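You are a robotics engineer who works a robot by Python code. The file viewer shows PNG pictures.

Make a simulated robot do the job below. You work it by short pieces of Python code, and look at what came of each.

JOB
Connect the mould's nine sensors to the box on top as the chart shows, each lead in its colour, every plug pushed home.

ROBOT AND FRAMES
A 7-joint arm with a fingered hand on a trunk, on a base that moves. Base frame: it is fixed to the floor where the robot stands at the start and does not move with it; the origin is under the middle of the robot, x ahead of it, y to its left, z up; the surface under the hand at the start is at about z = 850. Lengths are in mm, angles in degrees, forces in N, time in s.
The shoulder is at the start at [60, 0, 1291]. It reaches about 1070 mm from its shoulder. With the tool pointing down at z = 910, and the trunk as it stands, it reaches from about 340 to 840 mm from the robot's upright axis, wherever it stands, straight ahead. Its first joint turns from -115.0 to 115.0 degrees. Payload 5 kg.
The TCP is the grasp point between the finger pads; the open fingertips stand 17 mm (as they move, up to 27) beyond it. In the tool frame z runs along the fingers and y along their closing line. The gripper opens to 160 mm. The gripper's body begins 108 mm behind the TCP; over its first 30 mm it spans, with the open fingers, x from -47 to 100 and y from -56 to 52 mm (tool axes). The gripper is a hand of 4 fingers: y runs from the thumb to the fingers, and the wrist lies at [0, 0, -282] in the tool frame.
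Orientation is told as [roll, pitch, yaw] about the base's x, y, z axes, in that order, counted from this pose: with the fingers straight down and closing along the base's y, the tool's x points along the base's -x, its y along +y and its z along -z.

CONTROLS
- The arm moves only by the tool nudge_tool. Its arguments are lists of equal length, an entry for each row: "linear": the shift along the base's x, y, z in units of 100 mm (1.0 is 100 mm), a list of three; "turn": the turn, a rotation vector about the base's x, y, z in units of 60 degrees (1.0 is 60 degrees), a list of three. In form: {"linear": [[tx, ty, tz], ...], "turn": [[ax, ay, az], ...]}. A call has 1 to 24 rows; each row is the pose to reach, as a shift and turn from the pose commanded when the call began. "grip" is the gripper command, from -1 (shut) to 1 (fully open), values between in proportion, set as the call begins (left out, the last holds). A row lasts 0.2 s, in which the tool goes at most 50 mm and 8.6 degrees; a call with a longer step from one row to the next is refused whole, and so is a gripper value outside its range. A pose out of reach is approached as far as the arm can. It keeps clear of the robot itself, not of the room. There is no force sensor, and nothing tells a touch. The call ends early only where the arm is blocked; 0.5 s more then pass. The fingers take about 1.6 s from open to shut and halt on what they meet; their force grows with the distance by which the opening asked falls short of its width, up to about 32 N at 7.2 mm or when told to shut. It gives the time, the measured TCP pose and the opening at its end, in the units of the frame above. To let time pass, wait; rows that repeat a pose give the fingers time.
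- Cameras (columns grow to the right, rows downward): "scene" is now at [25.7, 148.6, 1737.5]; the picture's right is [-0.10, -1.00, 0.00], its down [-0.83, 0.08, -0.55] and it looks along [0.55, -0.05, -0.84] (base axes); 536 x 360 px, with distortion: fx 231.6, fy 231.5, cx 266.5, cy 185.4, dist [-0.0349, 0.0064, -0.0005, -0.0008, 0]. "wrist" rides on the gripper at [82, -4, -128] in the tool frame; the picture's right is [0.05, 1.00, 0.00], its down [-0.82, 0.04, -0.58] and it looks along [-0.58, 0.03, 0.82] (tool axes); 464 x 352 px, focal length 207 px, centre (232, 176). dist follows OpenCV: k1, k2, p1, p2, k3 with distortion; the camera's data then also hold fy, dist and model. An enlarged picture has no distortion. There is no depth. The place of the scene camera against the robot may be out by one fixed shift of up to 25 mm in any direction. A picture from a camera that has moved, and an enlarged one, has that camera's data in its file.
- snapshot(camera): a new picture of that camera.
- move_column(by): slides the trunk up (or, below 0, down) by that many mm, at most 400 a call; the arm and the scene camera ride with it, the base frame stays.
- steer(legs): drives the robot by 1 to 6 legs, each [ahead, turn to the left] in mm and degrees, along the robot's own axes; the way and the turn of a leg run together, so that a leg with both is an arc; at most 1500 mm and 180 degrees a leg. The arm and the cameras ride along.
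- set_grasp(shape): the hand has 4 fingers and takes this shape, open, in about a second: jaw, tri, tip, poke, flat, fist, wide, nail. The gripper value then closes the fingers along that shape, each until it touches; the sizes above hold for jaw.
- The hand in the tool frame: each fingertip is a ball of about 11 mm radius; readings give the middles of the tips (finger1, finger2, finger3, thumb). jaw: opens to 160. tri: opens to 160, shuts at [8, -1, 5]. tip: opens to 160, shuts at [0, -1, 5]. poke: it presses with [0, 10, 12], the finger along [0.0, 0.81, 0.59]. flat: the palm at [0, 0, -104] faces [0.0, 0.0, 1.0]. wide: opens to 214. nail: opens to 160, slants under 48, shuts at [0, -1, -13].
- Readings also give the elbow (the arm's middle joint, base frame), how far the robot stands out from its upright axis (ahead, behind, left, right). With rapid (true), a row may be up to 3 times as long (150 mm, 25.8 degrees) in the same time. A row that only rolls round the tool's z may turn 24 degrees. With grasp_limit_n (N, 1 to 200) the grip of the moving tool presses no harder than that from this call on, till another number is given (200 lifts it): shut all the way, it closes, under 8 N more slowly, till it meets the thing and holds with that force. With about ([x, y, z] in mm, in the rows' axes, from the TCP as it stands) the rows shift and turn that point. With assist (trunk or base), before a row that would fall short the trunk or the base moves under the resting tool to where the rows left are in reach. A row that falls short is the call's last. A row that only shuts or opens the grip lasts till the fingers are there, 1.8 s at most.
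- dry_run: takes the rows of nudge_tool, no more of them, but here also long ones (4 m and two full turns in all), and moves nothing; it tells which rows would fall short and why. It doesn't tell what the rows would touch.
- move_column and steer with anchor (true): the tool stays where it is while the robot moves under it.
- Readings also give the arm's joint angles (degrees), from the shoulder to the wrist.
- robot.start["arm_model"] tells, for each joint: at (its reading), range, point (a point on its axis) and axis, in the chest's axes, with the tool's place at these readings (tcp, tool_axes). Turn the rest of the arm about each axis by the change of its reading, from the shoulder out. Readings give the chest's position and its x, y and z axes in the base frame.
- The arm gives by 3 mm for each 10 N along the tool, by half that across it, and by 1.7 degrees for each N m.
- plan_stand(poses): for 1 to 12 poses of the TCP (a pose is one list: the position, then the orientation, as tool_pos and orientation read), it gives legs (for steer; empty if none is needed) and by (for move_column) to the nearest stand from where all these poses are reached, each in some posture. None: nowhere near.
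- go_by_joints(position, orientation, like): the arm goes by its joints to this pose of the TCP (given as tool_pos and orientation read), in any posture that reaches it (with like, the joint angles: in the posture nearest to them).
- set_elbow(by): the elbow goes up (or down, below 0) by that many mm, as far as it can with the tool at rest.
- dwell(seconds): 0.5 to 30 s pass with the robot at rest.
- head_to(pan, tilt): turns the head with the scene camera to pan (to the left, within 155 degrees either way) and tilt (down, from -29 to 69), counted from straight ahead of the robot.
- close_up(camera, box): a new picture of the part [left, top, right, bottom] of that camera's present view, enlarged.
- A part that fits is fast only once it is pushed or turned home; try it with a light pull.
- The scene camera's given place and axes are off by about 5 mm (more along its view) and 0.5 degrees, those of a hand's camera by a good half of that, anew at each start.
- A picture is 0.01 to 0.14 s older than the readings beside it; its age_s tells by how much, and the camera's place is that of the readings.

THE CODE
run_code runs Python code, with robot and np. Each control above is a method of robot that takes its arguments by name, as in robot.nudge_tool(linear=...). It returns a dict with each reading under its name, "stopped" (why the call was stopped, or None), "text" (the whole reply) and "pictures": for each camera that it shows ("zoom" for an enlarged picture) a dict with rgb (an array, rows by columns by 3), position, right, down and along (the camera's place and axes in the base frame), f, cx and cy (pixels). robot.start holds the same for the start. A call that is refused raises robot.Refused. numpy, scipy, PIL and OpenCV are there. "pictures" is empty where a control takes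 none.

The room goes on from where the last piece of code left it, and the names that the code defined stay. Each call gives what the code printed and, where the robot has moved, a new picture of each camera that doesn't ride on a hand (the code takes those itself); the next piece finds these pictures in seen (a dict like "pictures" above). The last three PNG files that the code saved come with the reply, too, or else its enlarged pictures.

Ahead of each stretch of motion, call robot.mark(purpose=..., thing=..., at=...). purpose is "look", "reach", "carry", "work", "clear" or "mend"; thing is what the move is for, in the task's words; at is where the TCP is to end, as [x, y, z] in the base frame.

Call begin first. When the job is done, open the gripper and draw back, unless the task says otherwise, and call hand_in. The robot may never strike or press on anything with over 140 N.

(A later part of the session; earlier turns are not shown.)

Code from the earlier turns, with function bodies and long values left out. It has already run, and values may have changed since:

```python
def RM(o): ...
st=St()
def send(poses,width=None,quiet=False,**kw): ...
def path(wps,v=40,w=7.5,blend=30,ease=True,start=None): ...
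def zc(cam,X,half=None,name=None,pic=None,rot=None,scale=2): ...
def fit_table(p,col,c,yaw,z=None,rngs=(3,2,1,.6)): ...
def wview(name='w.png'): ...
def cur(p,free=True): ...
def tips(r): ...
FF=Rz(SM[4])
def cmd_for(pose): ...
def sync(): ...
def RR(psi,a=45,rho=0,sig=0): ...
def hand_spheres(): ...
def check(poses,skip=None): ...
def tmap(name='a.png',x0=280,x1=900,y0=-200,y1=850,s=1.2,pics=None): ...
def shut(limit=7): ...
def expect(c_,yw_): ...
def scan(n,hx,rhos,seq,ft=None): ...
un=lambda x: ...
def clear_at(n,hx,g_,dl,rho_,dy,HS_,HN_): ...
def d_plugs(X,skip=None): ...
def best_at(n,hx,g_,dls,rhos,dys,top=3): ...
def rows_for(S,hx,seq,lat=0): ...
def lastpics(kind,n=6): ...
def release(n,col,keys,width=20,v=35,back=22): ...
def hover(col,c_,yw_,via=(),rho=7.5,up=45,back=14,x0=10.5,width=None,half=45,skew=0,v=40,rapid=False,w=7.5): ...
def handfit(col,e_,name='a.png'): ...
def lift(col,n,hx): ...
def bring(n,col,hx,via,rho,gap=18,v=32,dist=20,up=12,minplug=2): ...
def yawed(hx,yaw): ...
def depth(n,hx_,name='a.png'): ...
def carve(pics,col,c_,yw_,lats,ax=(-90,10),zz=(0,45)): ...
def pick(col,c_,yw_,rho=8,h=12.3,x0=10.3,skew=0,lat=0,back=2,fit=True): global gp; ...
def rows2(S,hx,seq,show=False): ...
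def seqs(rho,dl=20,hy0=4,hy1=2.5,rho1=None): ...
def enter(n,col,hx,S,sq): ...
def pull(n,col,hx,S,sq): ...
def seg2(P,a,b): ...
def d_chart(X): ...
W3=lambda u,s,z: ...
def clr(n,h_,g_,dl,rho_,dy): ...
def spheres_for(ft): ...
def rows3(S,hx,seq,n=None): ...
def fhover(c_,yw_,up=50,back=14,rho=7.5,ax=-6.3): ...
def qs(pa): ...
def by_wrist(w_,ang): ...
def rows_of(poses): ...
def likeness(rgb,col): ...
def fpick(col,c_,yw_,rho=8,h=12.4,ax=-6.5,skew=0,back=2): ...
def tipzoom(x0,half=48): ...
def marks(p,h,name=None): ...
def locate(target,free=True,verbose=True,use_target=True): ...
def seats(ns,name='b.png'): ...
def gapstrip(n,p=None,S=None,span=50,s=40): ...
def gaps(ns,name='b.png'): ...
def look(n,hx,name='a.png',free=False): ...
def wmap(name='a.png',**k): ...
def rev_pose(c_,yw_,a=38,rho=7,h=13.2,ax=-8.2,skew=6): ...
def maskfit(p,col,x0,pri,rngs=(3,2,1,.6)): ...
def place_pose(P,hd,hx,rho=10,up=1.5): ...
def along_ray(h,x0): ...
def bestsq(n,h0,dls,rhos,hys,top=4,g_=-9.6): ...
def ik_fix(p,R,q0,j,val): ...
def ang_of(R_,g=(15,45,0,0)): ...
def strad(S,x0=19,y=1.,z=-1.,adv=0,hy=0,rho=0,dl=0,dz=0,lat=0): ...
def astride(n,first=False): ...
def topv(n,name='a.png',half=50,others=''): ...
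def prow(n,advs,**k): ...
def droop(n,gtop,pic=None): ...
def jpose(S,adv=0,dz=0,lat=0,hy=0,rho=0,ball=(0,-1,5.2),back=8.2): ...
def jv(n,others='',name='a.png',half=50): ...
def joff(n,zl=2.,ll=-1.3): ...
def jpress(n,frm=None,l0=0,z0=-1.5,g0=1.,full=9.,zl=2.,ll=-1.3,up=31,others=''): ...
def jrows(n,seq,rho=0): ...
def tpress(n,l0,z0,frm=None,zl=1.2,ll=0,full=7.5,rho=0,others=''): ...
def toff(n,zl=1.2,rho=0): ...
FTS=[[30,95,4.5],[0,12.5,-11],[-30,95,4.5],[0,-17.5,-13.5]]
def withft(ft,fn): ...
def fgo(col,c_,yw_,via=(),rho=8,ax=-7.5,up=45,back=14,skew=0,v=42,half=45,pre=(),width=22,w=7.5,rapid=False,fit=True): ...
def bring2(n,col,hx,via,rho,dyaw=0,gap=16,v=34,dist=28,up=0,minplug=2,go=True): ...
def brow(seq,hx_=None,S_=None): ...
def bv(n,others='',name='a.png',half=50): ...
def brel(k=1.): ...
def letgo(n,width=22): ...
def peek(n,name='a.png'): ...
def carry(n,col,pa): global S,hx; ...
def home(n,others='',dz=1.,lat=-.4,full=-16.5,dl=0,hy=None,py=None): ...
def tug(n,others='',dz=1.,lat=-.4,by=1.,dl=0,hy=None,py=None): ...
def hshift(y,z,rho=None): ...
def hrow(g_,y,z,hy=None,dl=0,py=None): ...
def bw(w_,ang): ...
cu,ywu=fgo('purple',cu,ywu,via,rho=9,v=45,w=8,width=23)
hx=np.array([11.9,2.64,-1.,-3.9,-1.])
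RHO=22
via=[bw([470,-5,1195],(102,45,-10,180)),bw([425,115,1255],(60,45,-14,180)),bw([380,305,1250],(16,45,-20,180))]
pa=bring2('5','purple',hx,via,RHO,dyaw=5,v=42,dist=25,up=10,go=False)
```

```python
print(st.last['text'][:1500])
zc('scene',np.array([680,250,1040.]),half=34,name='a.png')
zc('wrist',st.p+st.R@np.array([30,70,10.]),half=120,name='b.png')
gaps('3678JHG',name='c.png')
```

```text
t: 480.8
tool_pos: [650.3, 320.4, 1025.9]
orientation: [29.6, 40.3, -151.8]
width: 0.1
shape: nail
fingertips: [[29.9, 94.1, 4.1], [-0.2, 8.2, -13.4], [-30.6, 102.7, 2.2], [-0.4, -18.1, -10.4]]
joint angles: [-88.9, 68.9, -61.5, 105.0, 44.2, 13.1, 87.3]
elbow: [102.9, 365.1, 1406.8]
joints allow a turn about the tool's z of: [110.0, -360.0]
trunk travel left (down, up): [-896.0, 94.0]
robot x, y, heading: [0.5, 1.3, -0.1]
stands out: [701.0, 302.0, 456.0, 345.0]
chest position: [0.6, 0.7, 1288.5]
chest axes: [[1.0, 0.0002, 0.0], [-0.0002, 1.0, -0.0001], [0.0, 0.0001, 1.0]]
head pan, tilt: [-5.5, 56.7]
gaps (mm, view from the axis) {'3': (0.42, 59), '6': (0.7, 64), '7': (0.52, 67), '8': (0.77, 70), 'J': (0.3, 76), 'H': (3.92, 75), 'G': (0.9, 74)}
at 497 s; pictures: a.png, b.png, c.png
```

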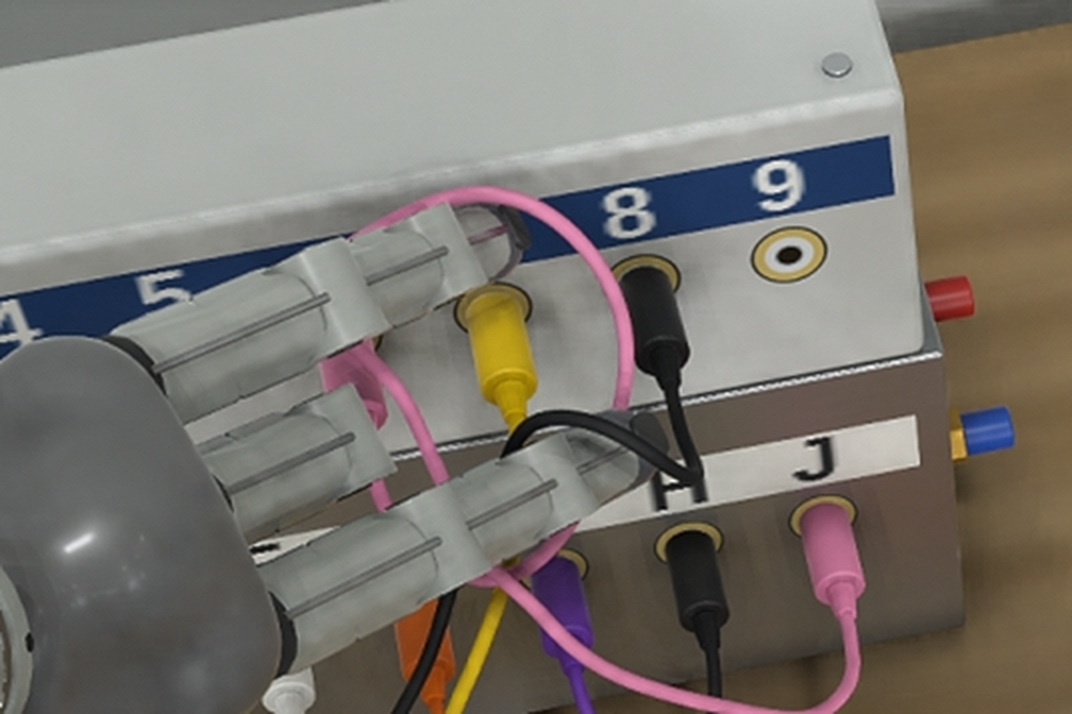

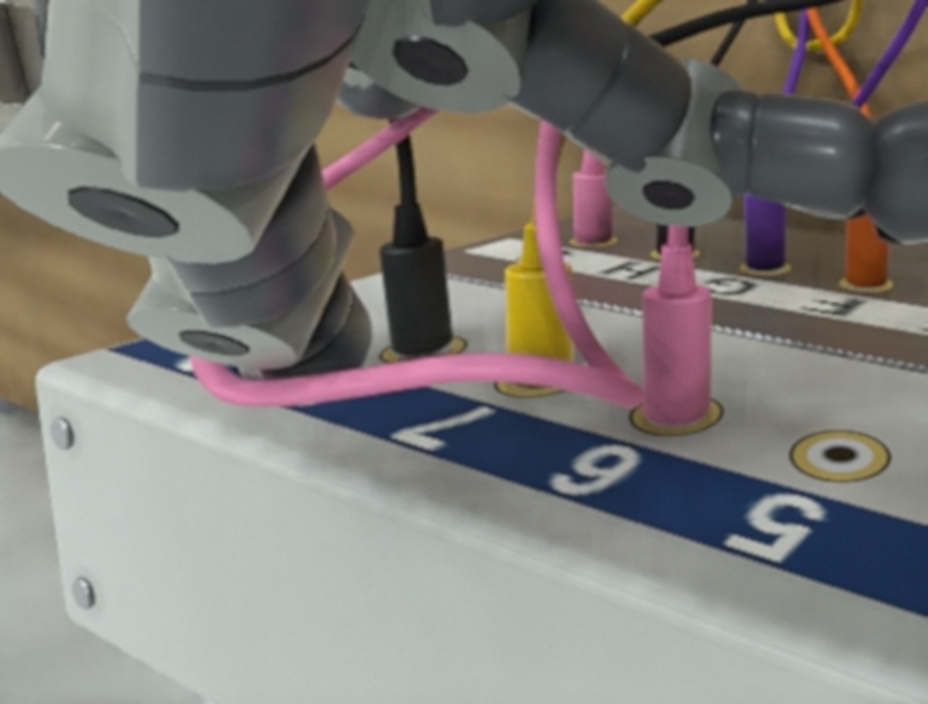

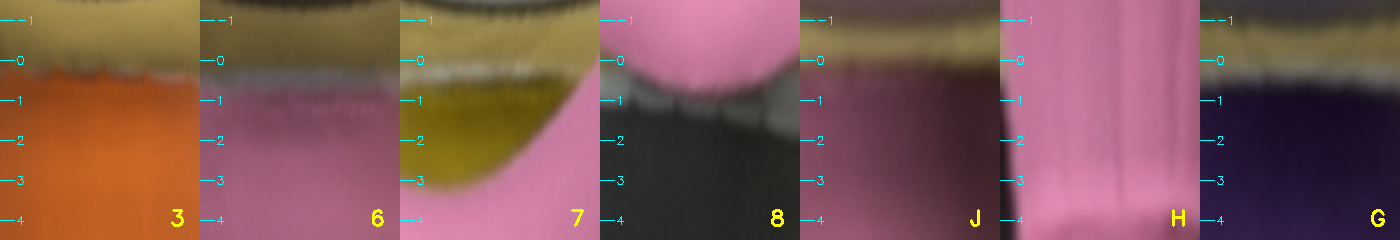

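```python
wview('w.png'); tmap('c.png',380,860,60,640,1.9)
zc('wrist',st.p,half=60,name='a.png');
```

```text
at 497 s; pictures: w.png, c.png, a.png
```

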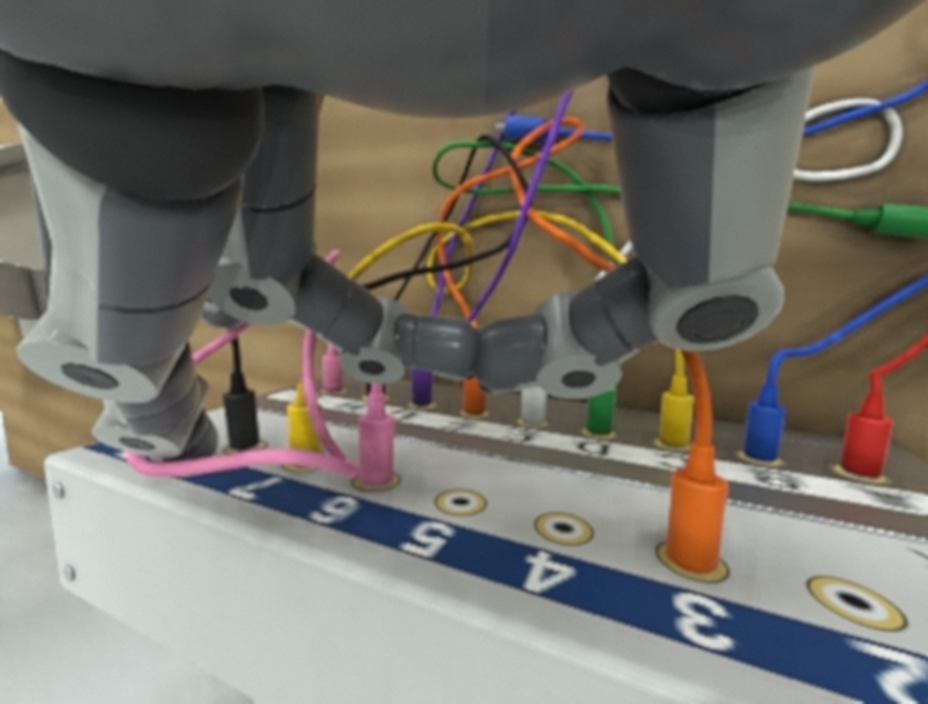

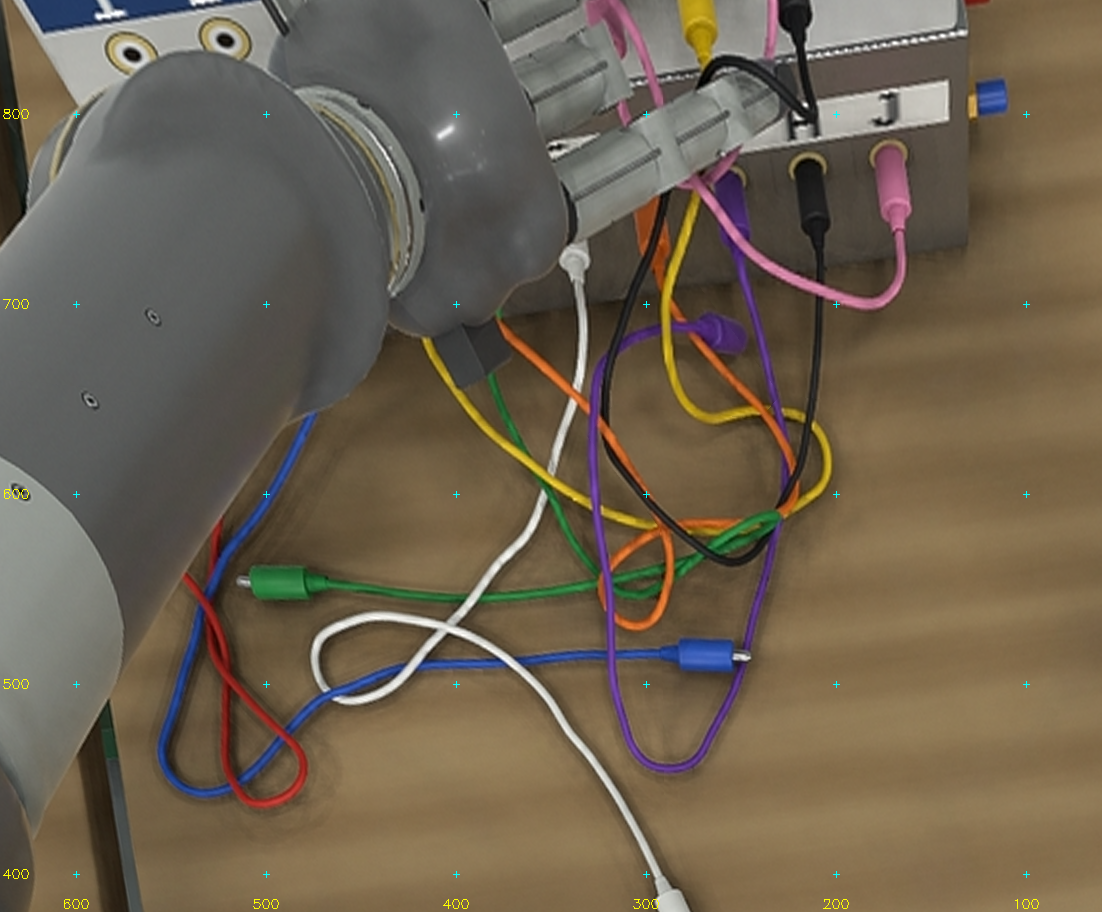

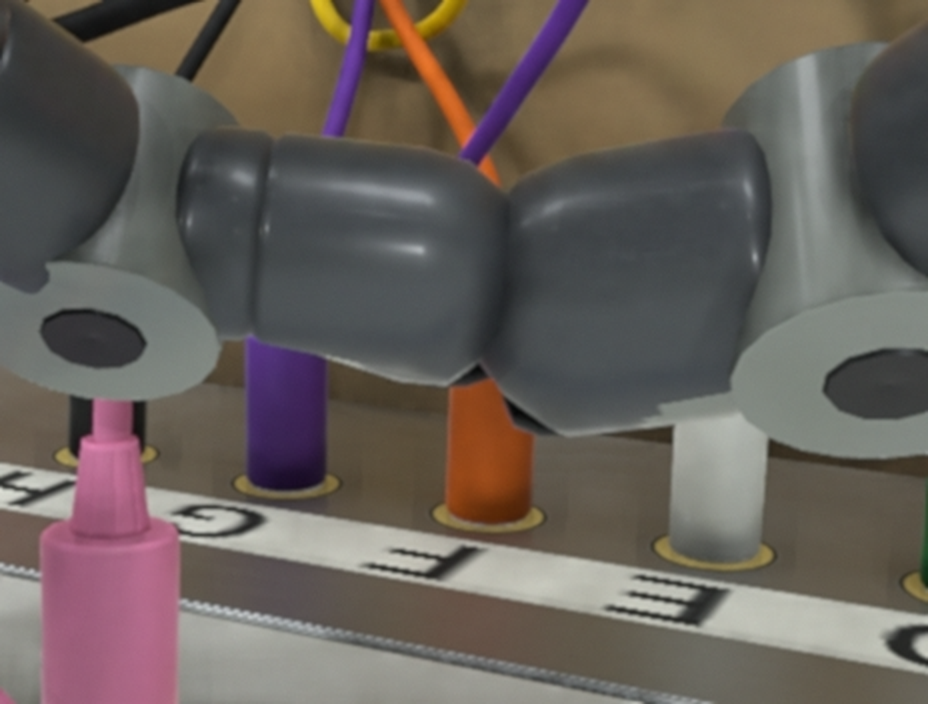

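```python
sync(); u=st.R@np.array([0,-57,-107.]); u/=np.linalg.norm(u); print(u@FF, st.p+st.R@np.array(st.last['fingertips'][2]))
tgt=(st.p+u*45,st.R)
robot.mark(purpose='mend',thing='black lead, slip it off the spare finger',at=list(map(float,tgt[0])))
pa=path([tgt],v=10); b=check(pa)
r=send(pa,quiet=True); print(r['fingertips'])
zc('scene',np.array([660,260,1020.]),half=40,name='a.png'); wview();
```

```text
[-0.6  0.7  0.4] [ 645.9  215.2 1042.1]
clearance {'table': (159.3, 'th', 0), 'mould': (18.7, 'f1', 0), 'chart': (388.3, 'f3', 0), 'plugs': (26.2, 'th', 0)} rows 6 | every row is in reach
[[29.3, 94.5, 4.5], [0.0, 2.8, -15.0], [-30.6, 102.7, 2.2], [0.2, -13.1, -11.4]]
at 498 s; pictures: scene, a.png, w.png
```

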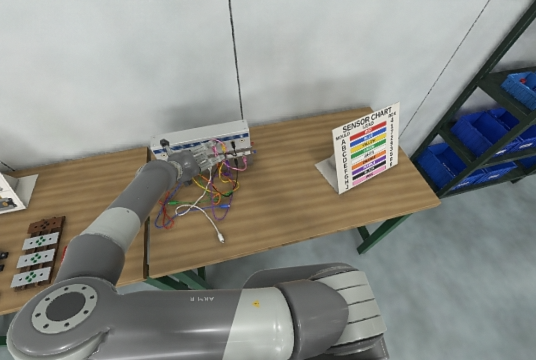

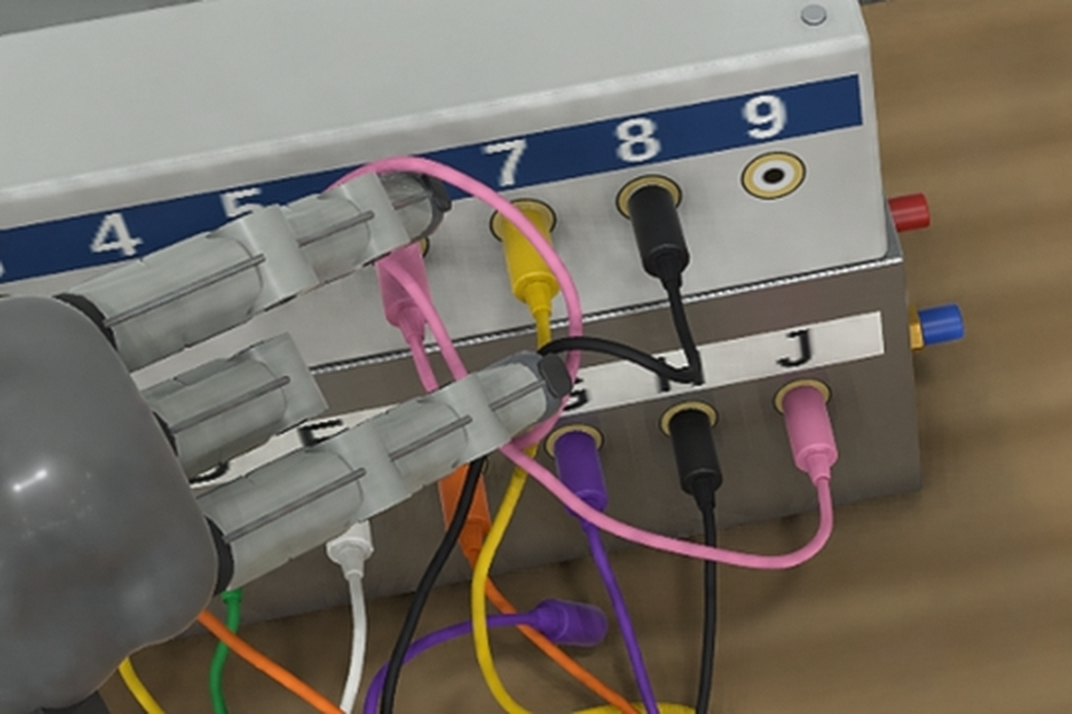

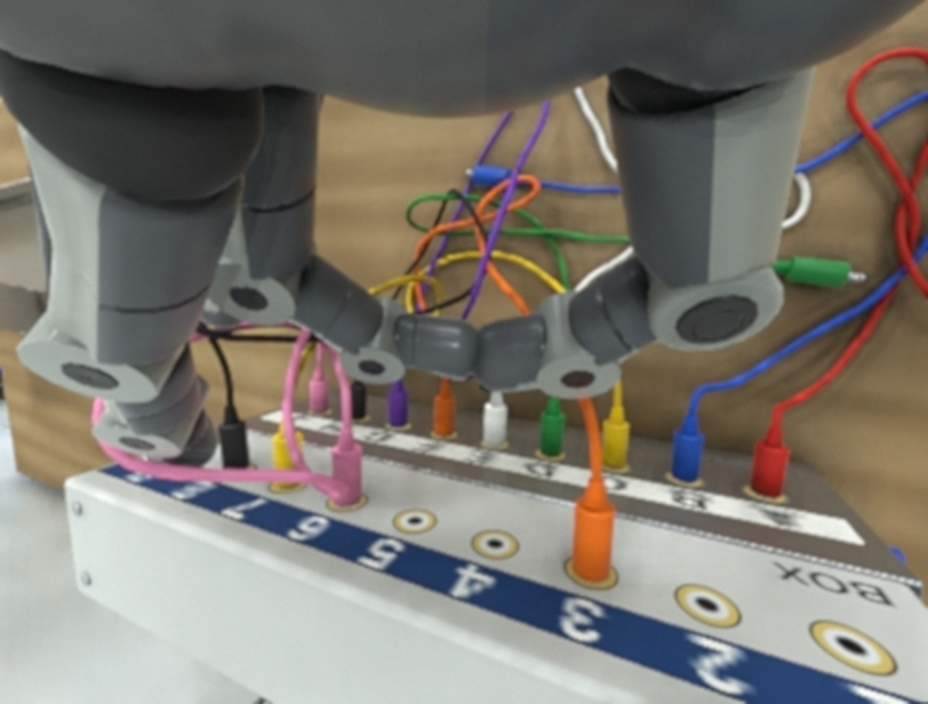

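```python
u=-st.R[:,2]; tgt=(st.p+u*50,st.R)
robot.mark(purpose='mend',thing='pink lead, draw the spare finger out of its loop',at=list(map(float,tgt[0])))
pa=path([tgt],v=11); b=check(pa)
r=send(pa,quiet=True); print(r['fingertips'])
zc('scene',np.array([660,260,1020.]),half=40,name='a.png'); wview();
```

```text
clearance {'table': (181.3, 'th', 0), 'mould': (49.4, 'f1', 0), 'chart': (413.9, 'f3', 0), 'plugs': (45.4, 'th', 0)} rows 6 | every row is in reach
[[29.3, 94.5, 4.5], [0.0, 2.8, -15.0], [-30.6, 102.7, 2.2], [0.2, -13.1, -11.4]]
at 500 s; pictures: scene, a.png, w.png
```

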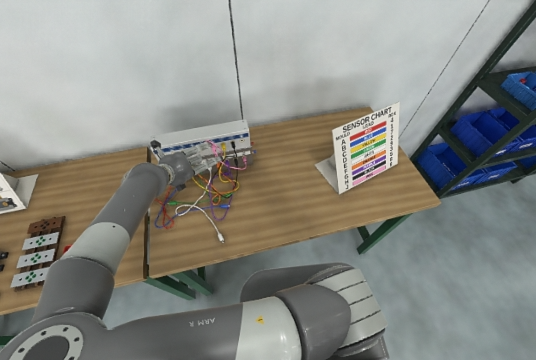

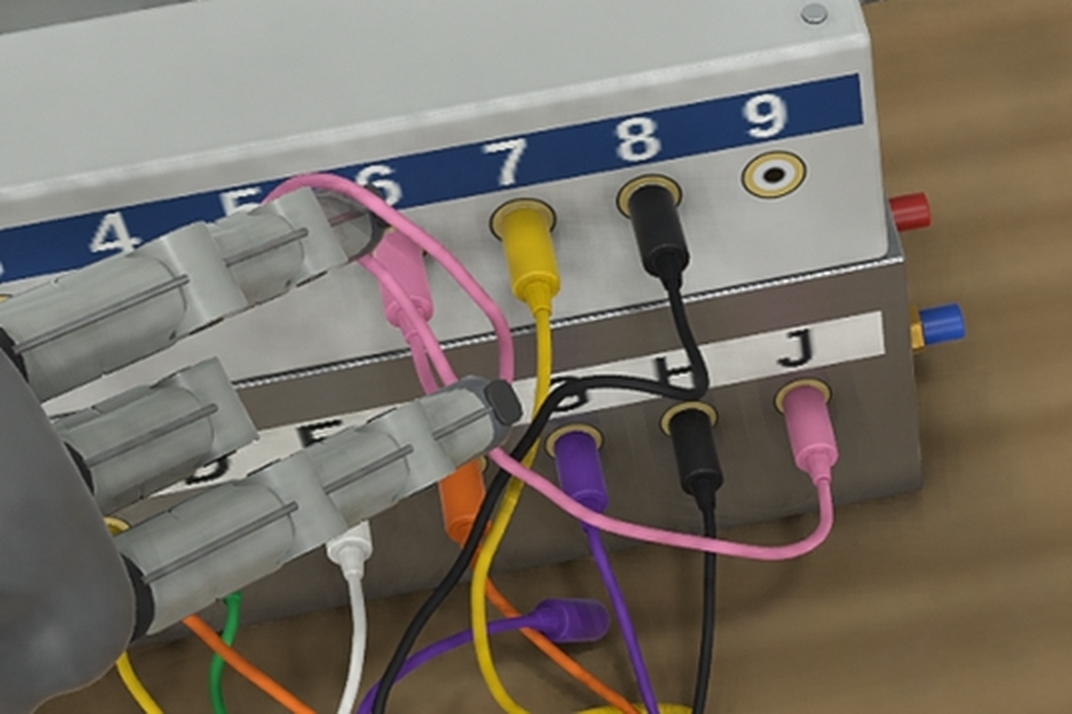

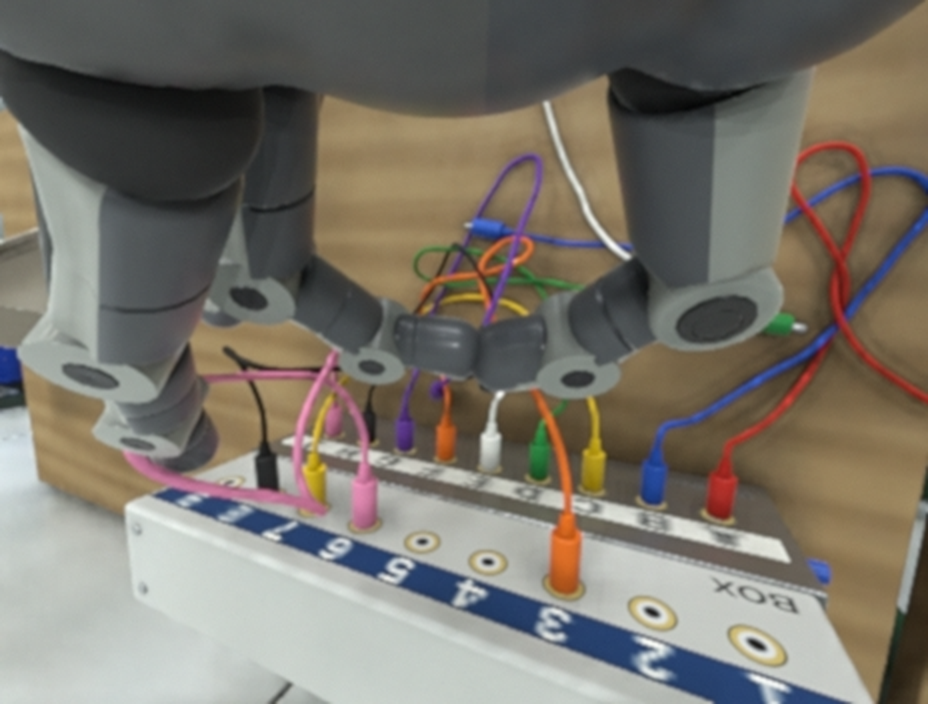

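```python
import inspect
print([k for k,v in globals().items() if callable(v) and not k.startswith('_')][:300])
r=st.last
print({k:(np.round(v,1).tolist() if not isinstance(v,(str,dict,type(None))) else v) for k,v in r.items() if k not in('pictures','text')})
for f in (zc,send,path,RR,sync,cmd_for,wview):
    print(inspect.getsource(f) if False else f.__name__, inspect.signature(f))
zc('scene',[660,260,1020],half=40)
```

```text
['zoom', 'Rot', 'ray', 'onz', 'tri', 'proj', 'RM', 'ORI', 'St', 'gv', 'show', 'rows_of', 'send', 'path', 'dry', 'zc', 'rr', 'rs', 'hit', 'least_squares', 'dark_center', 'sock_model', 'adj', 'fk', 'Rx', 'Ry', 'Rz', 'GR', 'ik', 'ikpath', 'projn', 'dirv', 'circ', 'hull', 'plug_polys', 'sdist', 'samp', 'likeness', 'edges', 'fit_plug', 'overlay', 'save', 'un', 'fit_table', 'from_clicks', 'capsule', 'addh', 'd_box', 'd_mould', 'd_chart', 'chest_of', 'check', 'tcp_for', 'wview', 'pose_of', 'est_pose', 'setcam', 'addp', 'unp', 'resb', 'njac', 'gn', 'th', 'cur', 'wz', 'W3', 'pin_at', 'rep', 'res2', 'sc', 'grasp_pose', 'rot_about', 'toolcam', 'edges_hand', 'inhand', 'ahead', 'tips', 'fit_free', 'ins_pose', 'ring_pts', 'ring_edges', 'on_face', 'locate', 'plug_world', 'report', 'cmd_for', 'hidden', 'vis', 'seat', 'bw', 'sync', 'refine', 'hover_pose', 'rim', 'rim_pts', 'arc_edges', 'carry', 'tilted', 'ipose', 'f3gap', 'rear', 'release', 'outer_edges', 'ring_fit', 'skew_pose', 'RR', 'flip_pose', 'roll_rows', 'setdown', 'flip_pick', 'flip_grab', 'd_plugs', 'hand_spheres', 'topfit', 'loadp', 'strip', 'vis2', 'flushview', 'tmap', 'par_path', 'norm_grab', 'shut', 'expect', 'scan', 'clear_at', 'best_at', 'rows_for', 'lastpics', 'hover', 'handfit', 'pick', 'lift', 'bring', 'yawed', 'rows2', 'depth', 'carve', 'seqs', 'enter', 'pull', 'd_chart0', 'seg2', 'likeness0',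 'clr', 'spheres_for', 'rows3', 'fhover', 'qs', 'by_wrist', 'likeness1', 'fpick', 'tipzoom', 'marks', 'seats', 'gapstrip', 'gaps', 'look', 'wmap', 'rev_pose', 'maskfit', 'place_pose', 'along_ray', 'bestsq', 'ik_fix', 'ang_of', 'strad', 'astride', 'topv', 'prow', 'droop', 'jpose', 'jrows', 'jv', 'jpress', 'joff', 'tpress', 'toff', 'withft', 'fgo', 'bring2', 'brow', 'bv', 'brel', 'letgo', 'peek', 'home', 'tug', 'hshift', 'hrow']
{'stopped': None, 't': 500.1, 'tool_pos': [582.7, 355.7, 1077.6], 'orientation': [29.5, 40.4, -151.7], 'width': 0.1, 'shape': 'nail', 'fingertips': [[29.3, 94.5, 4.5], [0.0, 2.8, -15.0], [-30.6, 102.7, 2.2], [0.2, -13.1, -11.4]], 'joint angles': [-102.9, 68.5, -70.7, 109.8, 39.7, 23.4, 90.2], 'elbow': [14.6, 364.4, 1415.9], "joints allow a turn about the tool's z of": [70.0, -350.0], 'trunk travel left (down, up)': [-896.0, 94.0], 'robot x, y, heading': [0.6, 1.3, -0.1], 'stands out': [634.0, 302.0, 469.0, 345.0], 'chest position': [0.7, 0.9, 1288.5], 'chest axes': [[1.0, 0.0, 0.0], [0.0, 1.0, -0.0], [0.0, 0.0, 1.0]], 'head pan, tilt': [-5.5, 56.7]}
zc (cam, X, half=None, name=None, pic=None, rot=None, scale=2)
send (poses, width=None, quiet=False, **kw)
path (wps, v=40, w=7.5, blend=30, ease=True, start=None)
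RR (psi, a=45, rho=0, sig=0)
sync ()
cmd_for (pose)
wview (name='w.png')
at 500 s; pictures: 3520_zoom.png
```

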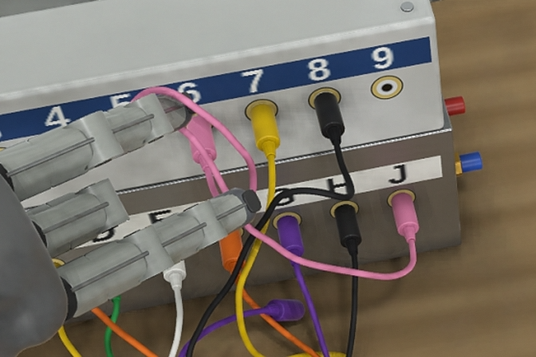

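```python
import inspect
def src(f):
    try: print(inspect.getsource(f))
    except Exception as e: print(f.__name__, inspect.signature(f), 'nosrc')
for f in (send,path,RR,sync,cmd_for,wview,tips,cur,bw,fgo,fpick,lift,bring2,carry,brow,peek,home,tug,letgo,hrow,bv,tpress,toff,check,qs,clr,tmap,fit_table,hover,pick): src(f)
from PIL import Image
p=robot.snapshot(camera='scene')['pictures']['scene']
Image.fromarray(p['rgb']).resize((1072,720),Image.LANCZOS).save('s.png')
wview()
R=RM(st.last['orientation']) if True else None
print(R)
for t in st.last['fingertips']: print(np.array(st.last['tool_pos'])+R@np.array(t))
```

```text
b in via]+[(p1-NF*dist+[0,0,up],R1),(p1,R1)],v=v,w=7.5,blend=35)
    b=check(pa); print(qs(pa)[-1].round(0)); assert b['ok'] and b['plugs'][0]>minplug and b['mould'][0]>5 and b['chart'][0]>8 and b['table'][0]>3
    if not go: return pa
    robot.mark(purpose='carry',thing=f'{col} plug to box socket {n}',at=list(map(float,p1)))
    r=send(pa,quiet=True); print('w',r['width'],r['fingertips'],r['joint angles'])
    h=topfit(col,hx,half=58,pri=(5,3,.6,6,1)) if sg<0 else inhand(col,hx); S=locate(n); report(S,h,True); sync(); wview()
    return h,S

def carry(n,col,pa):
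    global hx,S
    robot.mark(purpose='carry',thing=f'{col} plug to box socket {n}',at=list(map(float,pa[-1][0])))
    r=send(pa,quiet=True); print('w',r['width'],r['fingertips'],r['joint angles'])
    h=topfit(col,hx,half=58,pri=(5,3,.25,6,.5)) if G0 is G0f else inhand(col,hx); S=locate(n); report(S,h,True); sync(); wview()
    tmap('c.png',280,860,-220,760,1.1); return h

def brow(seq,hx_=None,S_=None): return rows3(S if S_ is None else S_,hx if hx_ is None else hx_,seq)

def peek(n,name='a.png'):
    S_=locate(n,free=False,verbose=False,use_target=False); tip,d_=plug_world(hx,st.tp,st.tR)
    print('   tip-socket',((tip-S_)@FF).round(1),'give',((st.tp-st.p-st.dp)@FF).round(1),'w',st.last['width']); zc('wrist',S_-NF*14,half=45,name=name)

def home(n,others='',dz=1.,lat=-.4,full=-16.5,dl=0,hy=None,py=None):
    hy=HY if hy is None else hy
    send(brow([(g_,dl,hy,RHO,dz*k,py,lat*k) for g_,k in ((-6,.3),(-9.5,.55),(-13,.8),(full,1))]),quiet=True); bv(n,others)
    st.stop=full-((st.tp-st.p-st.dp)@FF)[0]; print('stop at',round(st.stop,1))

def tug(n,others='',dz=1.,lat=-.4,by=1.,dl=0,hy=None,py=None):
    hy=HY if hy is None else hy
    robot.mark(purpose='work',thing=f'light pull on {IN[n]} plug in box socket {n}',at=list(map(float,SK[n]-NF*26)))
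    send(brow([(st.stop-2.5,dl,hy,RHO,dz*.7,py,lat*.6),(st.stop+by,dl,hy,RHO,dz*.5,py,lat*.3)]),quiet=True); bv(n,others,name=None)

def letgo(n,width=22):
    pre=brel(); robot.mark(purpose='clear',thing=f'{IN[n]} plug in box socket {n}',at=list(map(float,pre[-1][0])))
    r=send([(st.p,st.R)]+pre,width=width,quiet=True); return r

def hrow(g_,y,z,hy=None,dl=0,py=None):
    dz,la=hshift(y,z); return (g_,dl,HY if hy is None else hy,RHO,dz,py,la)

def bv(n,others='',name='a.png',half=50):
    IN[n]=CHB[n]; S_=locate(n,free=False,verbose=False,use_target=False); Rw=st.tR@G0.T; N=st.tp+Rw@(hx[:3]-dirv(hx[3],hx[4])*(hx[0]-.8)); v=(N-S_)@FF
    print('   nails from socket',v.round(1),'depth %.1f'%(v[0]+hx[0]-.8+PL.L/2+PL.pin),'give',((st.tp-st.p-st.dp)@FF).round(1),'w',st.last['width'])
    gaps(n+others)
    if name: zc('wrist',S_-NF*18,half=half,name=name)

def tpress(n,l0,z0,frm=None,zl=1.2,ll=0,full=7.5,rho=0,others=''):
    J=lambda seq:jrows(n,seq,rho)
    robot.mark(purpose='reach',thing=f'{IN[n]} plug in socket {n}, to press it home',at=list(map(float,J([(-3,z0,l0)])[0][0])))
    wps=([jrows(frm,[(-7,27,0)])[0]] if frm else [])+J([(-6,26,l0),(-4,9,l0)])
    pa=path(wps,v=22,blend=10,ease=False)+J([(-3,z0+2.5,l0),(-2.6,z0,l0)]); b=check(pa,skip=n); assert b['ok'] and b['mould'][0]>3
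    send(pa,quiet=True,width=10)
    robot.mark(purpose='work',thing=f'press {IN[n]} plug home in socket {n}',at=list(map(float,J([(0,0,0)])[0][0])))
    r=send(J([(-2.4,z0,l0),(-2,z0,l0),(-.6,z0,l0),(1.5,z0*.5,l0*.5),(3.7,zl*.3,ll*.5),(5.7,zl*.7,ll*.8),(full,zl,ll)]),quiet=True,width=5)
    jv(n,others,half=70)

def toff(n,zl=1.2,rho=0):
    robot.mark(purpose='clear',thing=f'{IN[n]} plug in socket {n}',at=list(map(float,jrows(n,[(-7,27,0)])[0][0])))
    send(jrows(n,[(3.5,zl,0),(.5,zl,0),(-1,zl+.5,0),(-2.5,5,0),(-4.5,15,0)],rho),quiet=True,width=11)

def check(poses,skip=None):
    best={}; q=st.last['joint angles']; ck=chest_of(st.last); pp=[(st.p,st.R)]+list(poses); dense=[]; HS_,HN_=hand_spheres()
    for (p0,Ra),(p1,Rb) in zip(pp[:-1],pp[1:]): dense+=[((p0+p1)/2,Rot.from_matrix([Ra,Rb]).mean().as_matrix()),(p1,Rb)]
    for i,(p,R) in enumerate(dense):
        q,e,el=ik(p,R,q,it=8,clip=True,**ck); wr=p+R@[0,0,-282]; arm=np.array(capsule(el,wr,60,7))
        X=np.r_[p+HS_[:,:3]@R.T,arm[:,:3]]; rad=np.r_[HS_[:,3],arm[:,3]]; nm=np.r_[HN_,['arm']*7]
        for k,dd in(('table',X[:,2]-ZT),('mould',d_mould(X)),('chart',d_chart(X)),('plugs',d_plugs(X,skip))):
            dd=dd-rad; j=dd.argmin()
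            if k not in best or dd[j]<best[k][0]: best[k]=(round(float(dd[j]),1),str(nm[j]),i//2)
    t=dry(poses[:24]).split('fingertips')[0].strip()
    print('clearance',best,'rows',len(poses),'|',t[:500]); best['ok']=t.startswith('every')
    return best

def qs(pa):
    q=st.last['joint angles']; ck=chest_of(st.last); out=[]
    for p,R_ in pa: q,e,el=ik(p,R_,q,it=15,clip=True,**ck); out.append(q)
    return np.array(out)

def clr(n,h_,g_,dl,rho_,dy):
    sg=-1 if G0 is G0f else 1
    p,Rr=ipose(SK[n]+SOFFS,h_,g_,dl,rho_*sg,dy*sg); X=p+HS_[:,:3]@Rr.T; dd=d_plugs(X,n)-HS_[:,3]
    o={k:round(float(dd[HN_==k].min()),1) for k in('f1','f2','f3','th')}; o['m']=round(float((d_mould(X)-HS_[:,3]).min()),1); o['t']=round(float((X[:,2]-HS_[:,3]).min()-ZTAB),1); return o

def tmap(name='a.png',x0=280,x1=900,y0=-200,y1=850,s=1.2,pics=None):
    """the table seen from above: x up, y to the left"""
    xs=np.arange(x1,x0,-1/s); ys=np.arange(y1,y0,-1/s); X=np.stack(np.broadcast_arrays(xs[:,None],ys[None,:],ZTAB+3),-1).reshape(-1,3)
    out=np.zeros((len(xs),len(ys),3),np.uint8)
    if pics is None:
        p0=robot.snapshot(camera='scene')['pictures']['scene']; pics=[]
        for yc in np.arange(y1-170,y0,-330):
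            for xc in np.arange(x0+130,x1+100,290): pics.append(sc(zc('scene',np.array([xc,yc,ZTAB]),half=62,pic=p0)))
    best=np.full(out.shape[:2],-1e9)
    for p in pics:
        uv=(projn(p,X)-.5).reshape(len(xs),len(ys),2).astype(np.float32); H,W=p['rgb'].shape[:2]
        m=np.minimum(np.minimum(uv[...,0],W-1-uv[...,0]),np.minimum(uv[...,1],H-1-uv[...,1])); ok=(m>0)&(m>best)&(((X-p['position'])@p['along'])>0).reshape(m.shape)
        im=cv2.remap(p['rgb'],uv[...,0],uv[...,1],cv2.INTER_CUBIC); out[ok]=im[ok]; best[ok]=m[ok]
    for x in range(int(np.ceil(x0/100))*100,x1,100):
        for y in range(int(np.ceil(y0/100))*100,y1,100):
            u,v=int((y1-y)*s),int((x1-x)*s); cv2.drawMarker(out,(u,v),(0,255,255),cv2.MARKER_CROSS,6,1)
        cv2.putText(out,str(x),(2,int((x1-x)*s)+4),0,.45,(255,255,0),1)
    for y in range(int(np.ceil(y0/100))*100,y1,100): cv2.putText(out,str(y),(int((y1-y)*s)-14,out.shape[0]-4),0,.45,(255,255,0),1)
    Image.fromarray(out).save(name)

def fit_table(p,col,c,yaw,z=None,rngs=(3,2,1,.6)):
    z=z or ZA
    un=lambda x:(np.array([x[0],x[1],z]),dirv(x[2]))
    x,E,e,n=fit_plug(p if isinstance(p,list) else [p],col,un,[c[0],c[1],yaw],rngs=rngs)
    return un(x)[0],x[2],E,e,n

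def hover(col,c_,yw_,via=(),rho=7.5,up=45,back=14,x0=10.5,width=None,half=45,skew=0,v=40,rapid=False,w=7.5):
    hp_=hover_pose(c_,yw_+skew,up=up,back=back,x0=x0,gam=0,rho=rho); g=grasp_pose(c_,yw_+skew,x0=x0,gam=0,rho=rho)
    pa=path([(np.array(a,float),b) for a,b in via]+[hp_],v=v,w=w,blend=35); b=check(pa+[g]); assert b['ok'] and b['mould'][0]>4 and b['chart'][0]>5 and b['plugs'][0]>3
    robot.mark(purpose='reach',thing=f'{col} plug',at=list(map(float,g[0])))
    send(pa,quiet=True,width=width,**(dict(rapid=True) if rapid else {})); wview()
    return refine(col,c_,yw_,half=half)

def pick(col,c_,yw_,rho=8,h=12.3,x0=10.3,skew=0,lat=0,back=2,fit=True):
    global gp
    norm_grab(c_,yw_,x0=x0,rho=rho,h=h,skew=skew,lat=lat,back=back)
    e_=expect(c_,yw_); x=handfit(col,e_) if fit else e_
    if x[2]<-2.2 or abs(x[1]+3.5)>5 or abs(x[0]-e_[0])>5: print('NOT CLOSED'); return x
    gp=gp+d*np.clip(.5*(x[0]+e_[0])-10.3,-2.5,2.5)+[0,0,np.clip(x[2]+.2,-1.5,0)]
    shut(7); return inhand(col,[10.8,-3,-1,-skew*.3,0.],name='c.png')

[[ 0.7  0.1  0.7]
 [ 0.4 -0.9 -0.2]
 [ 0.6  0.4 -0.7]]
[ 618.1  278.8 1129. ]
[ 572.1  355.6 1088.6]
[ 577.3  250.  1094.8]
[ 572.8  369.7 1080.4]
at 500 s; pictures: s.png, w.png
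```

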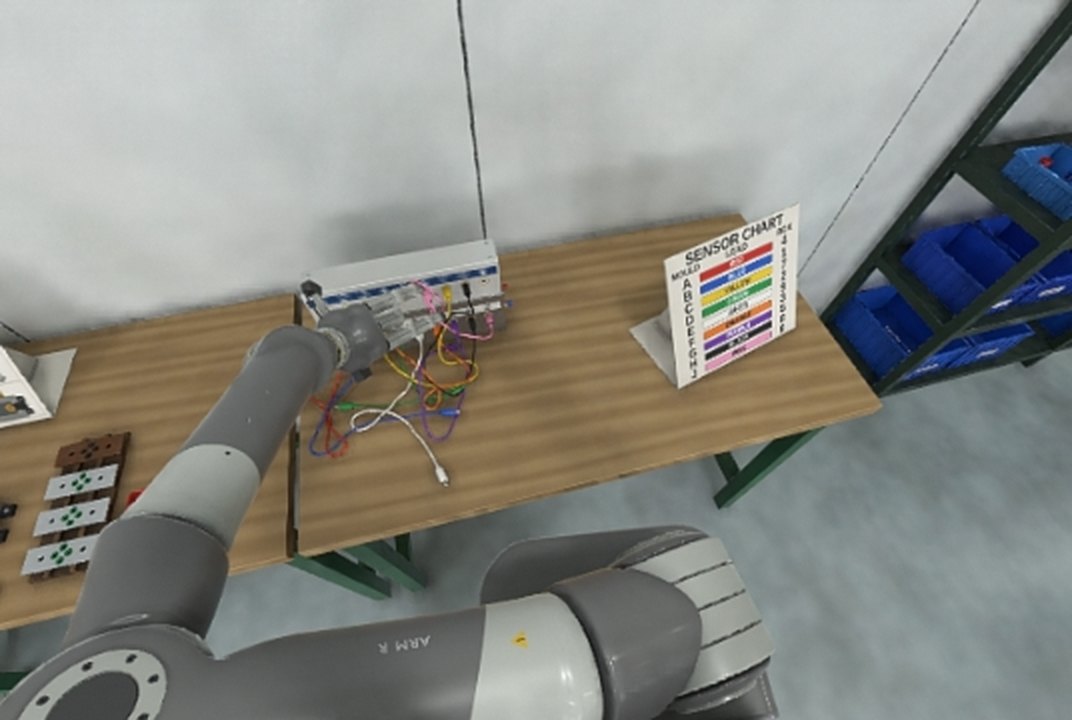

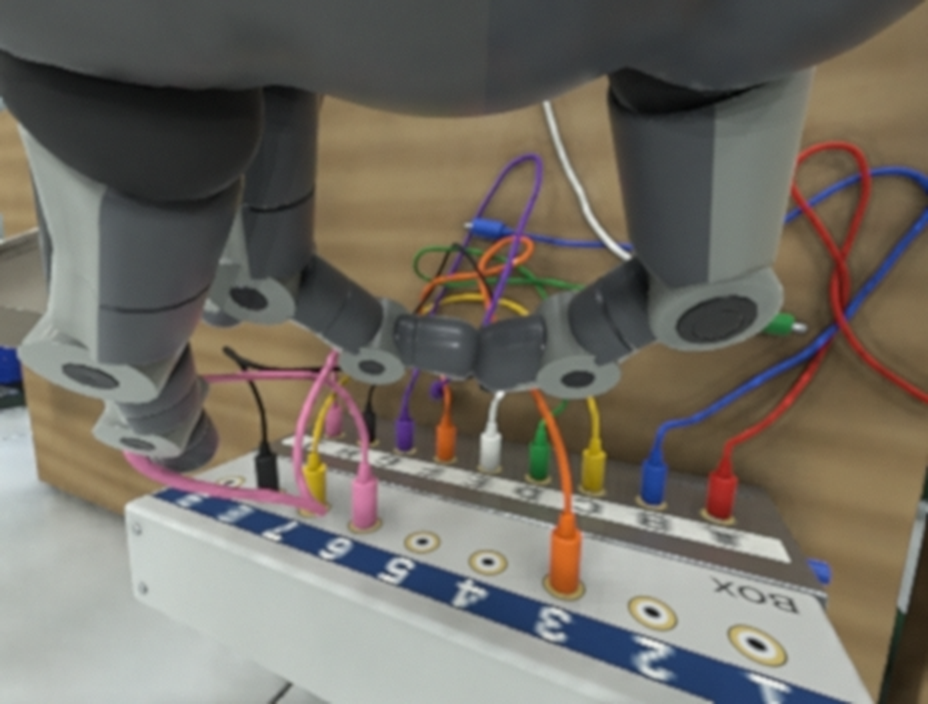

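```python
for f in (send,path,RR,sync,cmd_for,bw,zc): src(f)
f1=np.array([618.1,278.8,1129.])
a=zc('wrist',np.array([630,270,1100.]),half=95,name='a.png')
b=zc('scene',f1,half=22,name='b.png')
```

```text
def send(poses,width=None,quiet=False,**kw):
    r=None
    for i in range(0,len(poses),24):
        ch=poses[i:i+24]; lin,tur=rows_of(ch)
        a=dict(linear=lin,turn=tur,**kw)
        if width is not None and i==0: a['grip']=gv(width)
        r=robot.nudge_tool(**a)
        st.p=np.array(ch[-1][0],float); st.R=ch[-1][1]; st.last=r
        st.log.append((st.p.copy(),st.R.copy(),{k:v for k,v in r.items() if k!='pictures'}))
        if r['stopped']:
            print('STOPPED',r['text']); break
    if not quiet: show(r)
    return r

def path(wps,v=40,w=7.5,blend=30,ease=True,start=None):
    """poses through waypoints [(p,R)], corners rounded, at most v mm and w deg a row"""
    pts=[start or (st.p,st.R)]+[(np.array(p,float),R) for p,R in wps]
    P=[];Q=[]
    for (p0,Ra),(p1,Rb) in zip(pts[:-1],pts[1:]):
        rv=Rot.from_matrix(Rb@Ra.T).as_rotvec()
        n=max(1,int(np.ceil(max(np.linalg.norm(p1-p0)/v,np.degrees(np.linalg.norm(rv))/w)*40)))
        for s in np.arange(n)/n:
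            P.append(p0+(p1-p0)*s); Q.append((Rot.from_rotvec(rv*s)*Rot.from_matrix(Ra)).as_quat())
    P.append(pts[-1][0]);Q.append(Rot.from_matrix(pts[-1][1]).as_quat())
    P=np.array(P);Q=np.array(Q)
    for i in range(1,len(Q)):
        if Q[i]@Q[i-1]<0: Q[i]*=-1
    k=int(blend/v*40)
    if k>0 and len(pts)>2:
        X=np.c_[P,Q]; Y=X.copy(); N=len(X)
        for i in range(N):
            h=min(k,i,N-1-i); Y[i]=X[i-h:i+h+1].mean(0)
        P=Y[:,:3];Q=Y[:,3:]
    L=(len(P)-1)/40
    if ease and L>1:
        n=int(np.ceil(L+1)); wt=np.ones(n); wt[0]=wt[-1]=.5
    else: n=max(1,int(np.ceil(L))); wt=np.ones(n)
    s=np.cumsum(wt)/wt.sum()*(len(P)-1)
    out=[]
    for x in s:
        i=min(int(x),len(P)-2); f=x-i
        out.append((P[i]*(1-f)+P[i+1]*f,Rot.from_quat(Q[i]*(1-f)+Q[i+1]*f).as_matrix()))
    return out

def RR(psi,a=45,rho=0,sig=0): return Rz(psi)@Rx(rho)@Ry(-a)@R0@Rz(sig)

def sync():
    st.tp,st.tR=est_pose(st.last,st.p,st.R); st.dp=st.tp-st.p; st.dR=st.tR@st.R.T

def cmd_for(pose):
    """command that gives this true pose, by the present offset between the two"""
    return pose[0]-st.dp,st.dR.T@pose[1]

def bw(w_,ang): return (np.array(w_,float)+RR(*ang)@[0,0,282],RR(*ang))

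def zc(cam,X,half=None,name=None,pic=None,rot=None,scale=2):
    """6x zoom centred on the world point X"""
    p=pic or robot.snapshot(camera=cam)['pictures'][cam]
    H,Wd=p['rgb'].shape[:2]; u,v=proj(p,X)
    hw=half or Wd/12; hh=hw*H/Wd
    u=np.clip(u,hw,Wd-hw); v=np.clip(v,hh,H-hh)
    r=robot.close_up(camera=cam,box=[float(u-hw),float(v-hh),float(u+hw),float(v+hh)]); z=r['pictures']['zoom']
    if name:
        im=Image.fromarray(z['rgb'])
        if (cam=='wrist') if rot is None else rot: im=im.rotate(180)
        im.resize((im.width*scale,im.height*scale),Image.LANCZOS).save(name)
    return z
at 500 s; pictures: a.png, b.png
```

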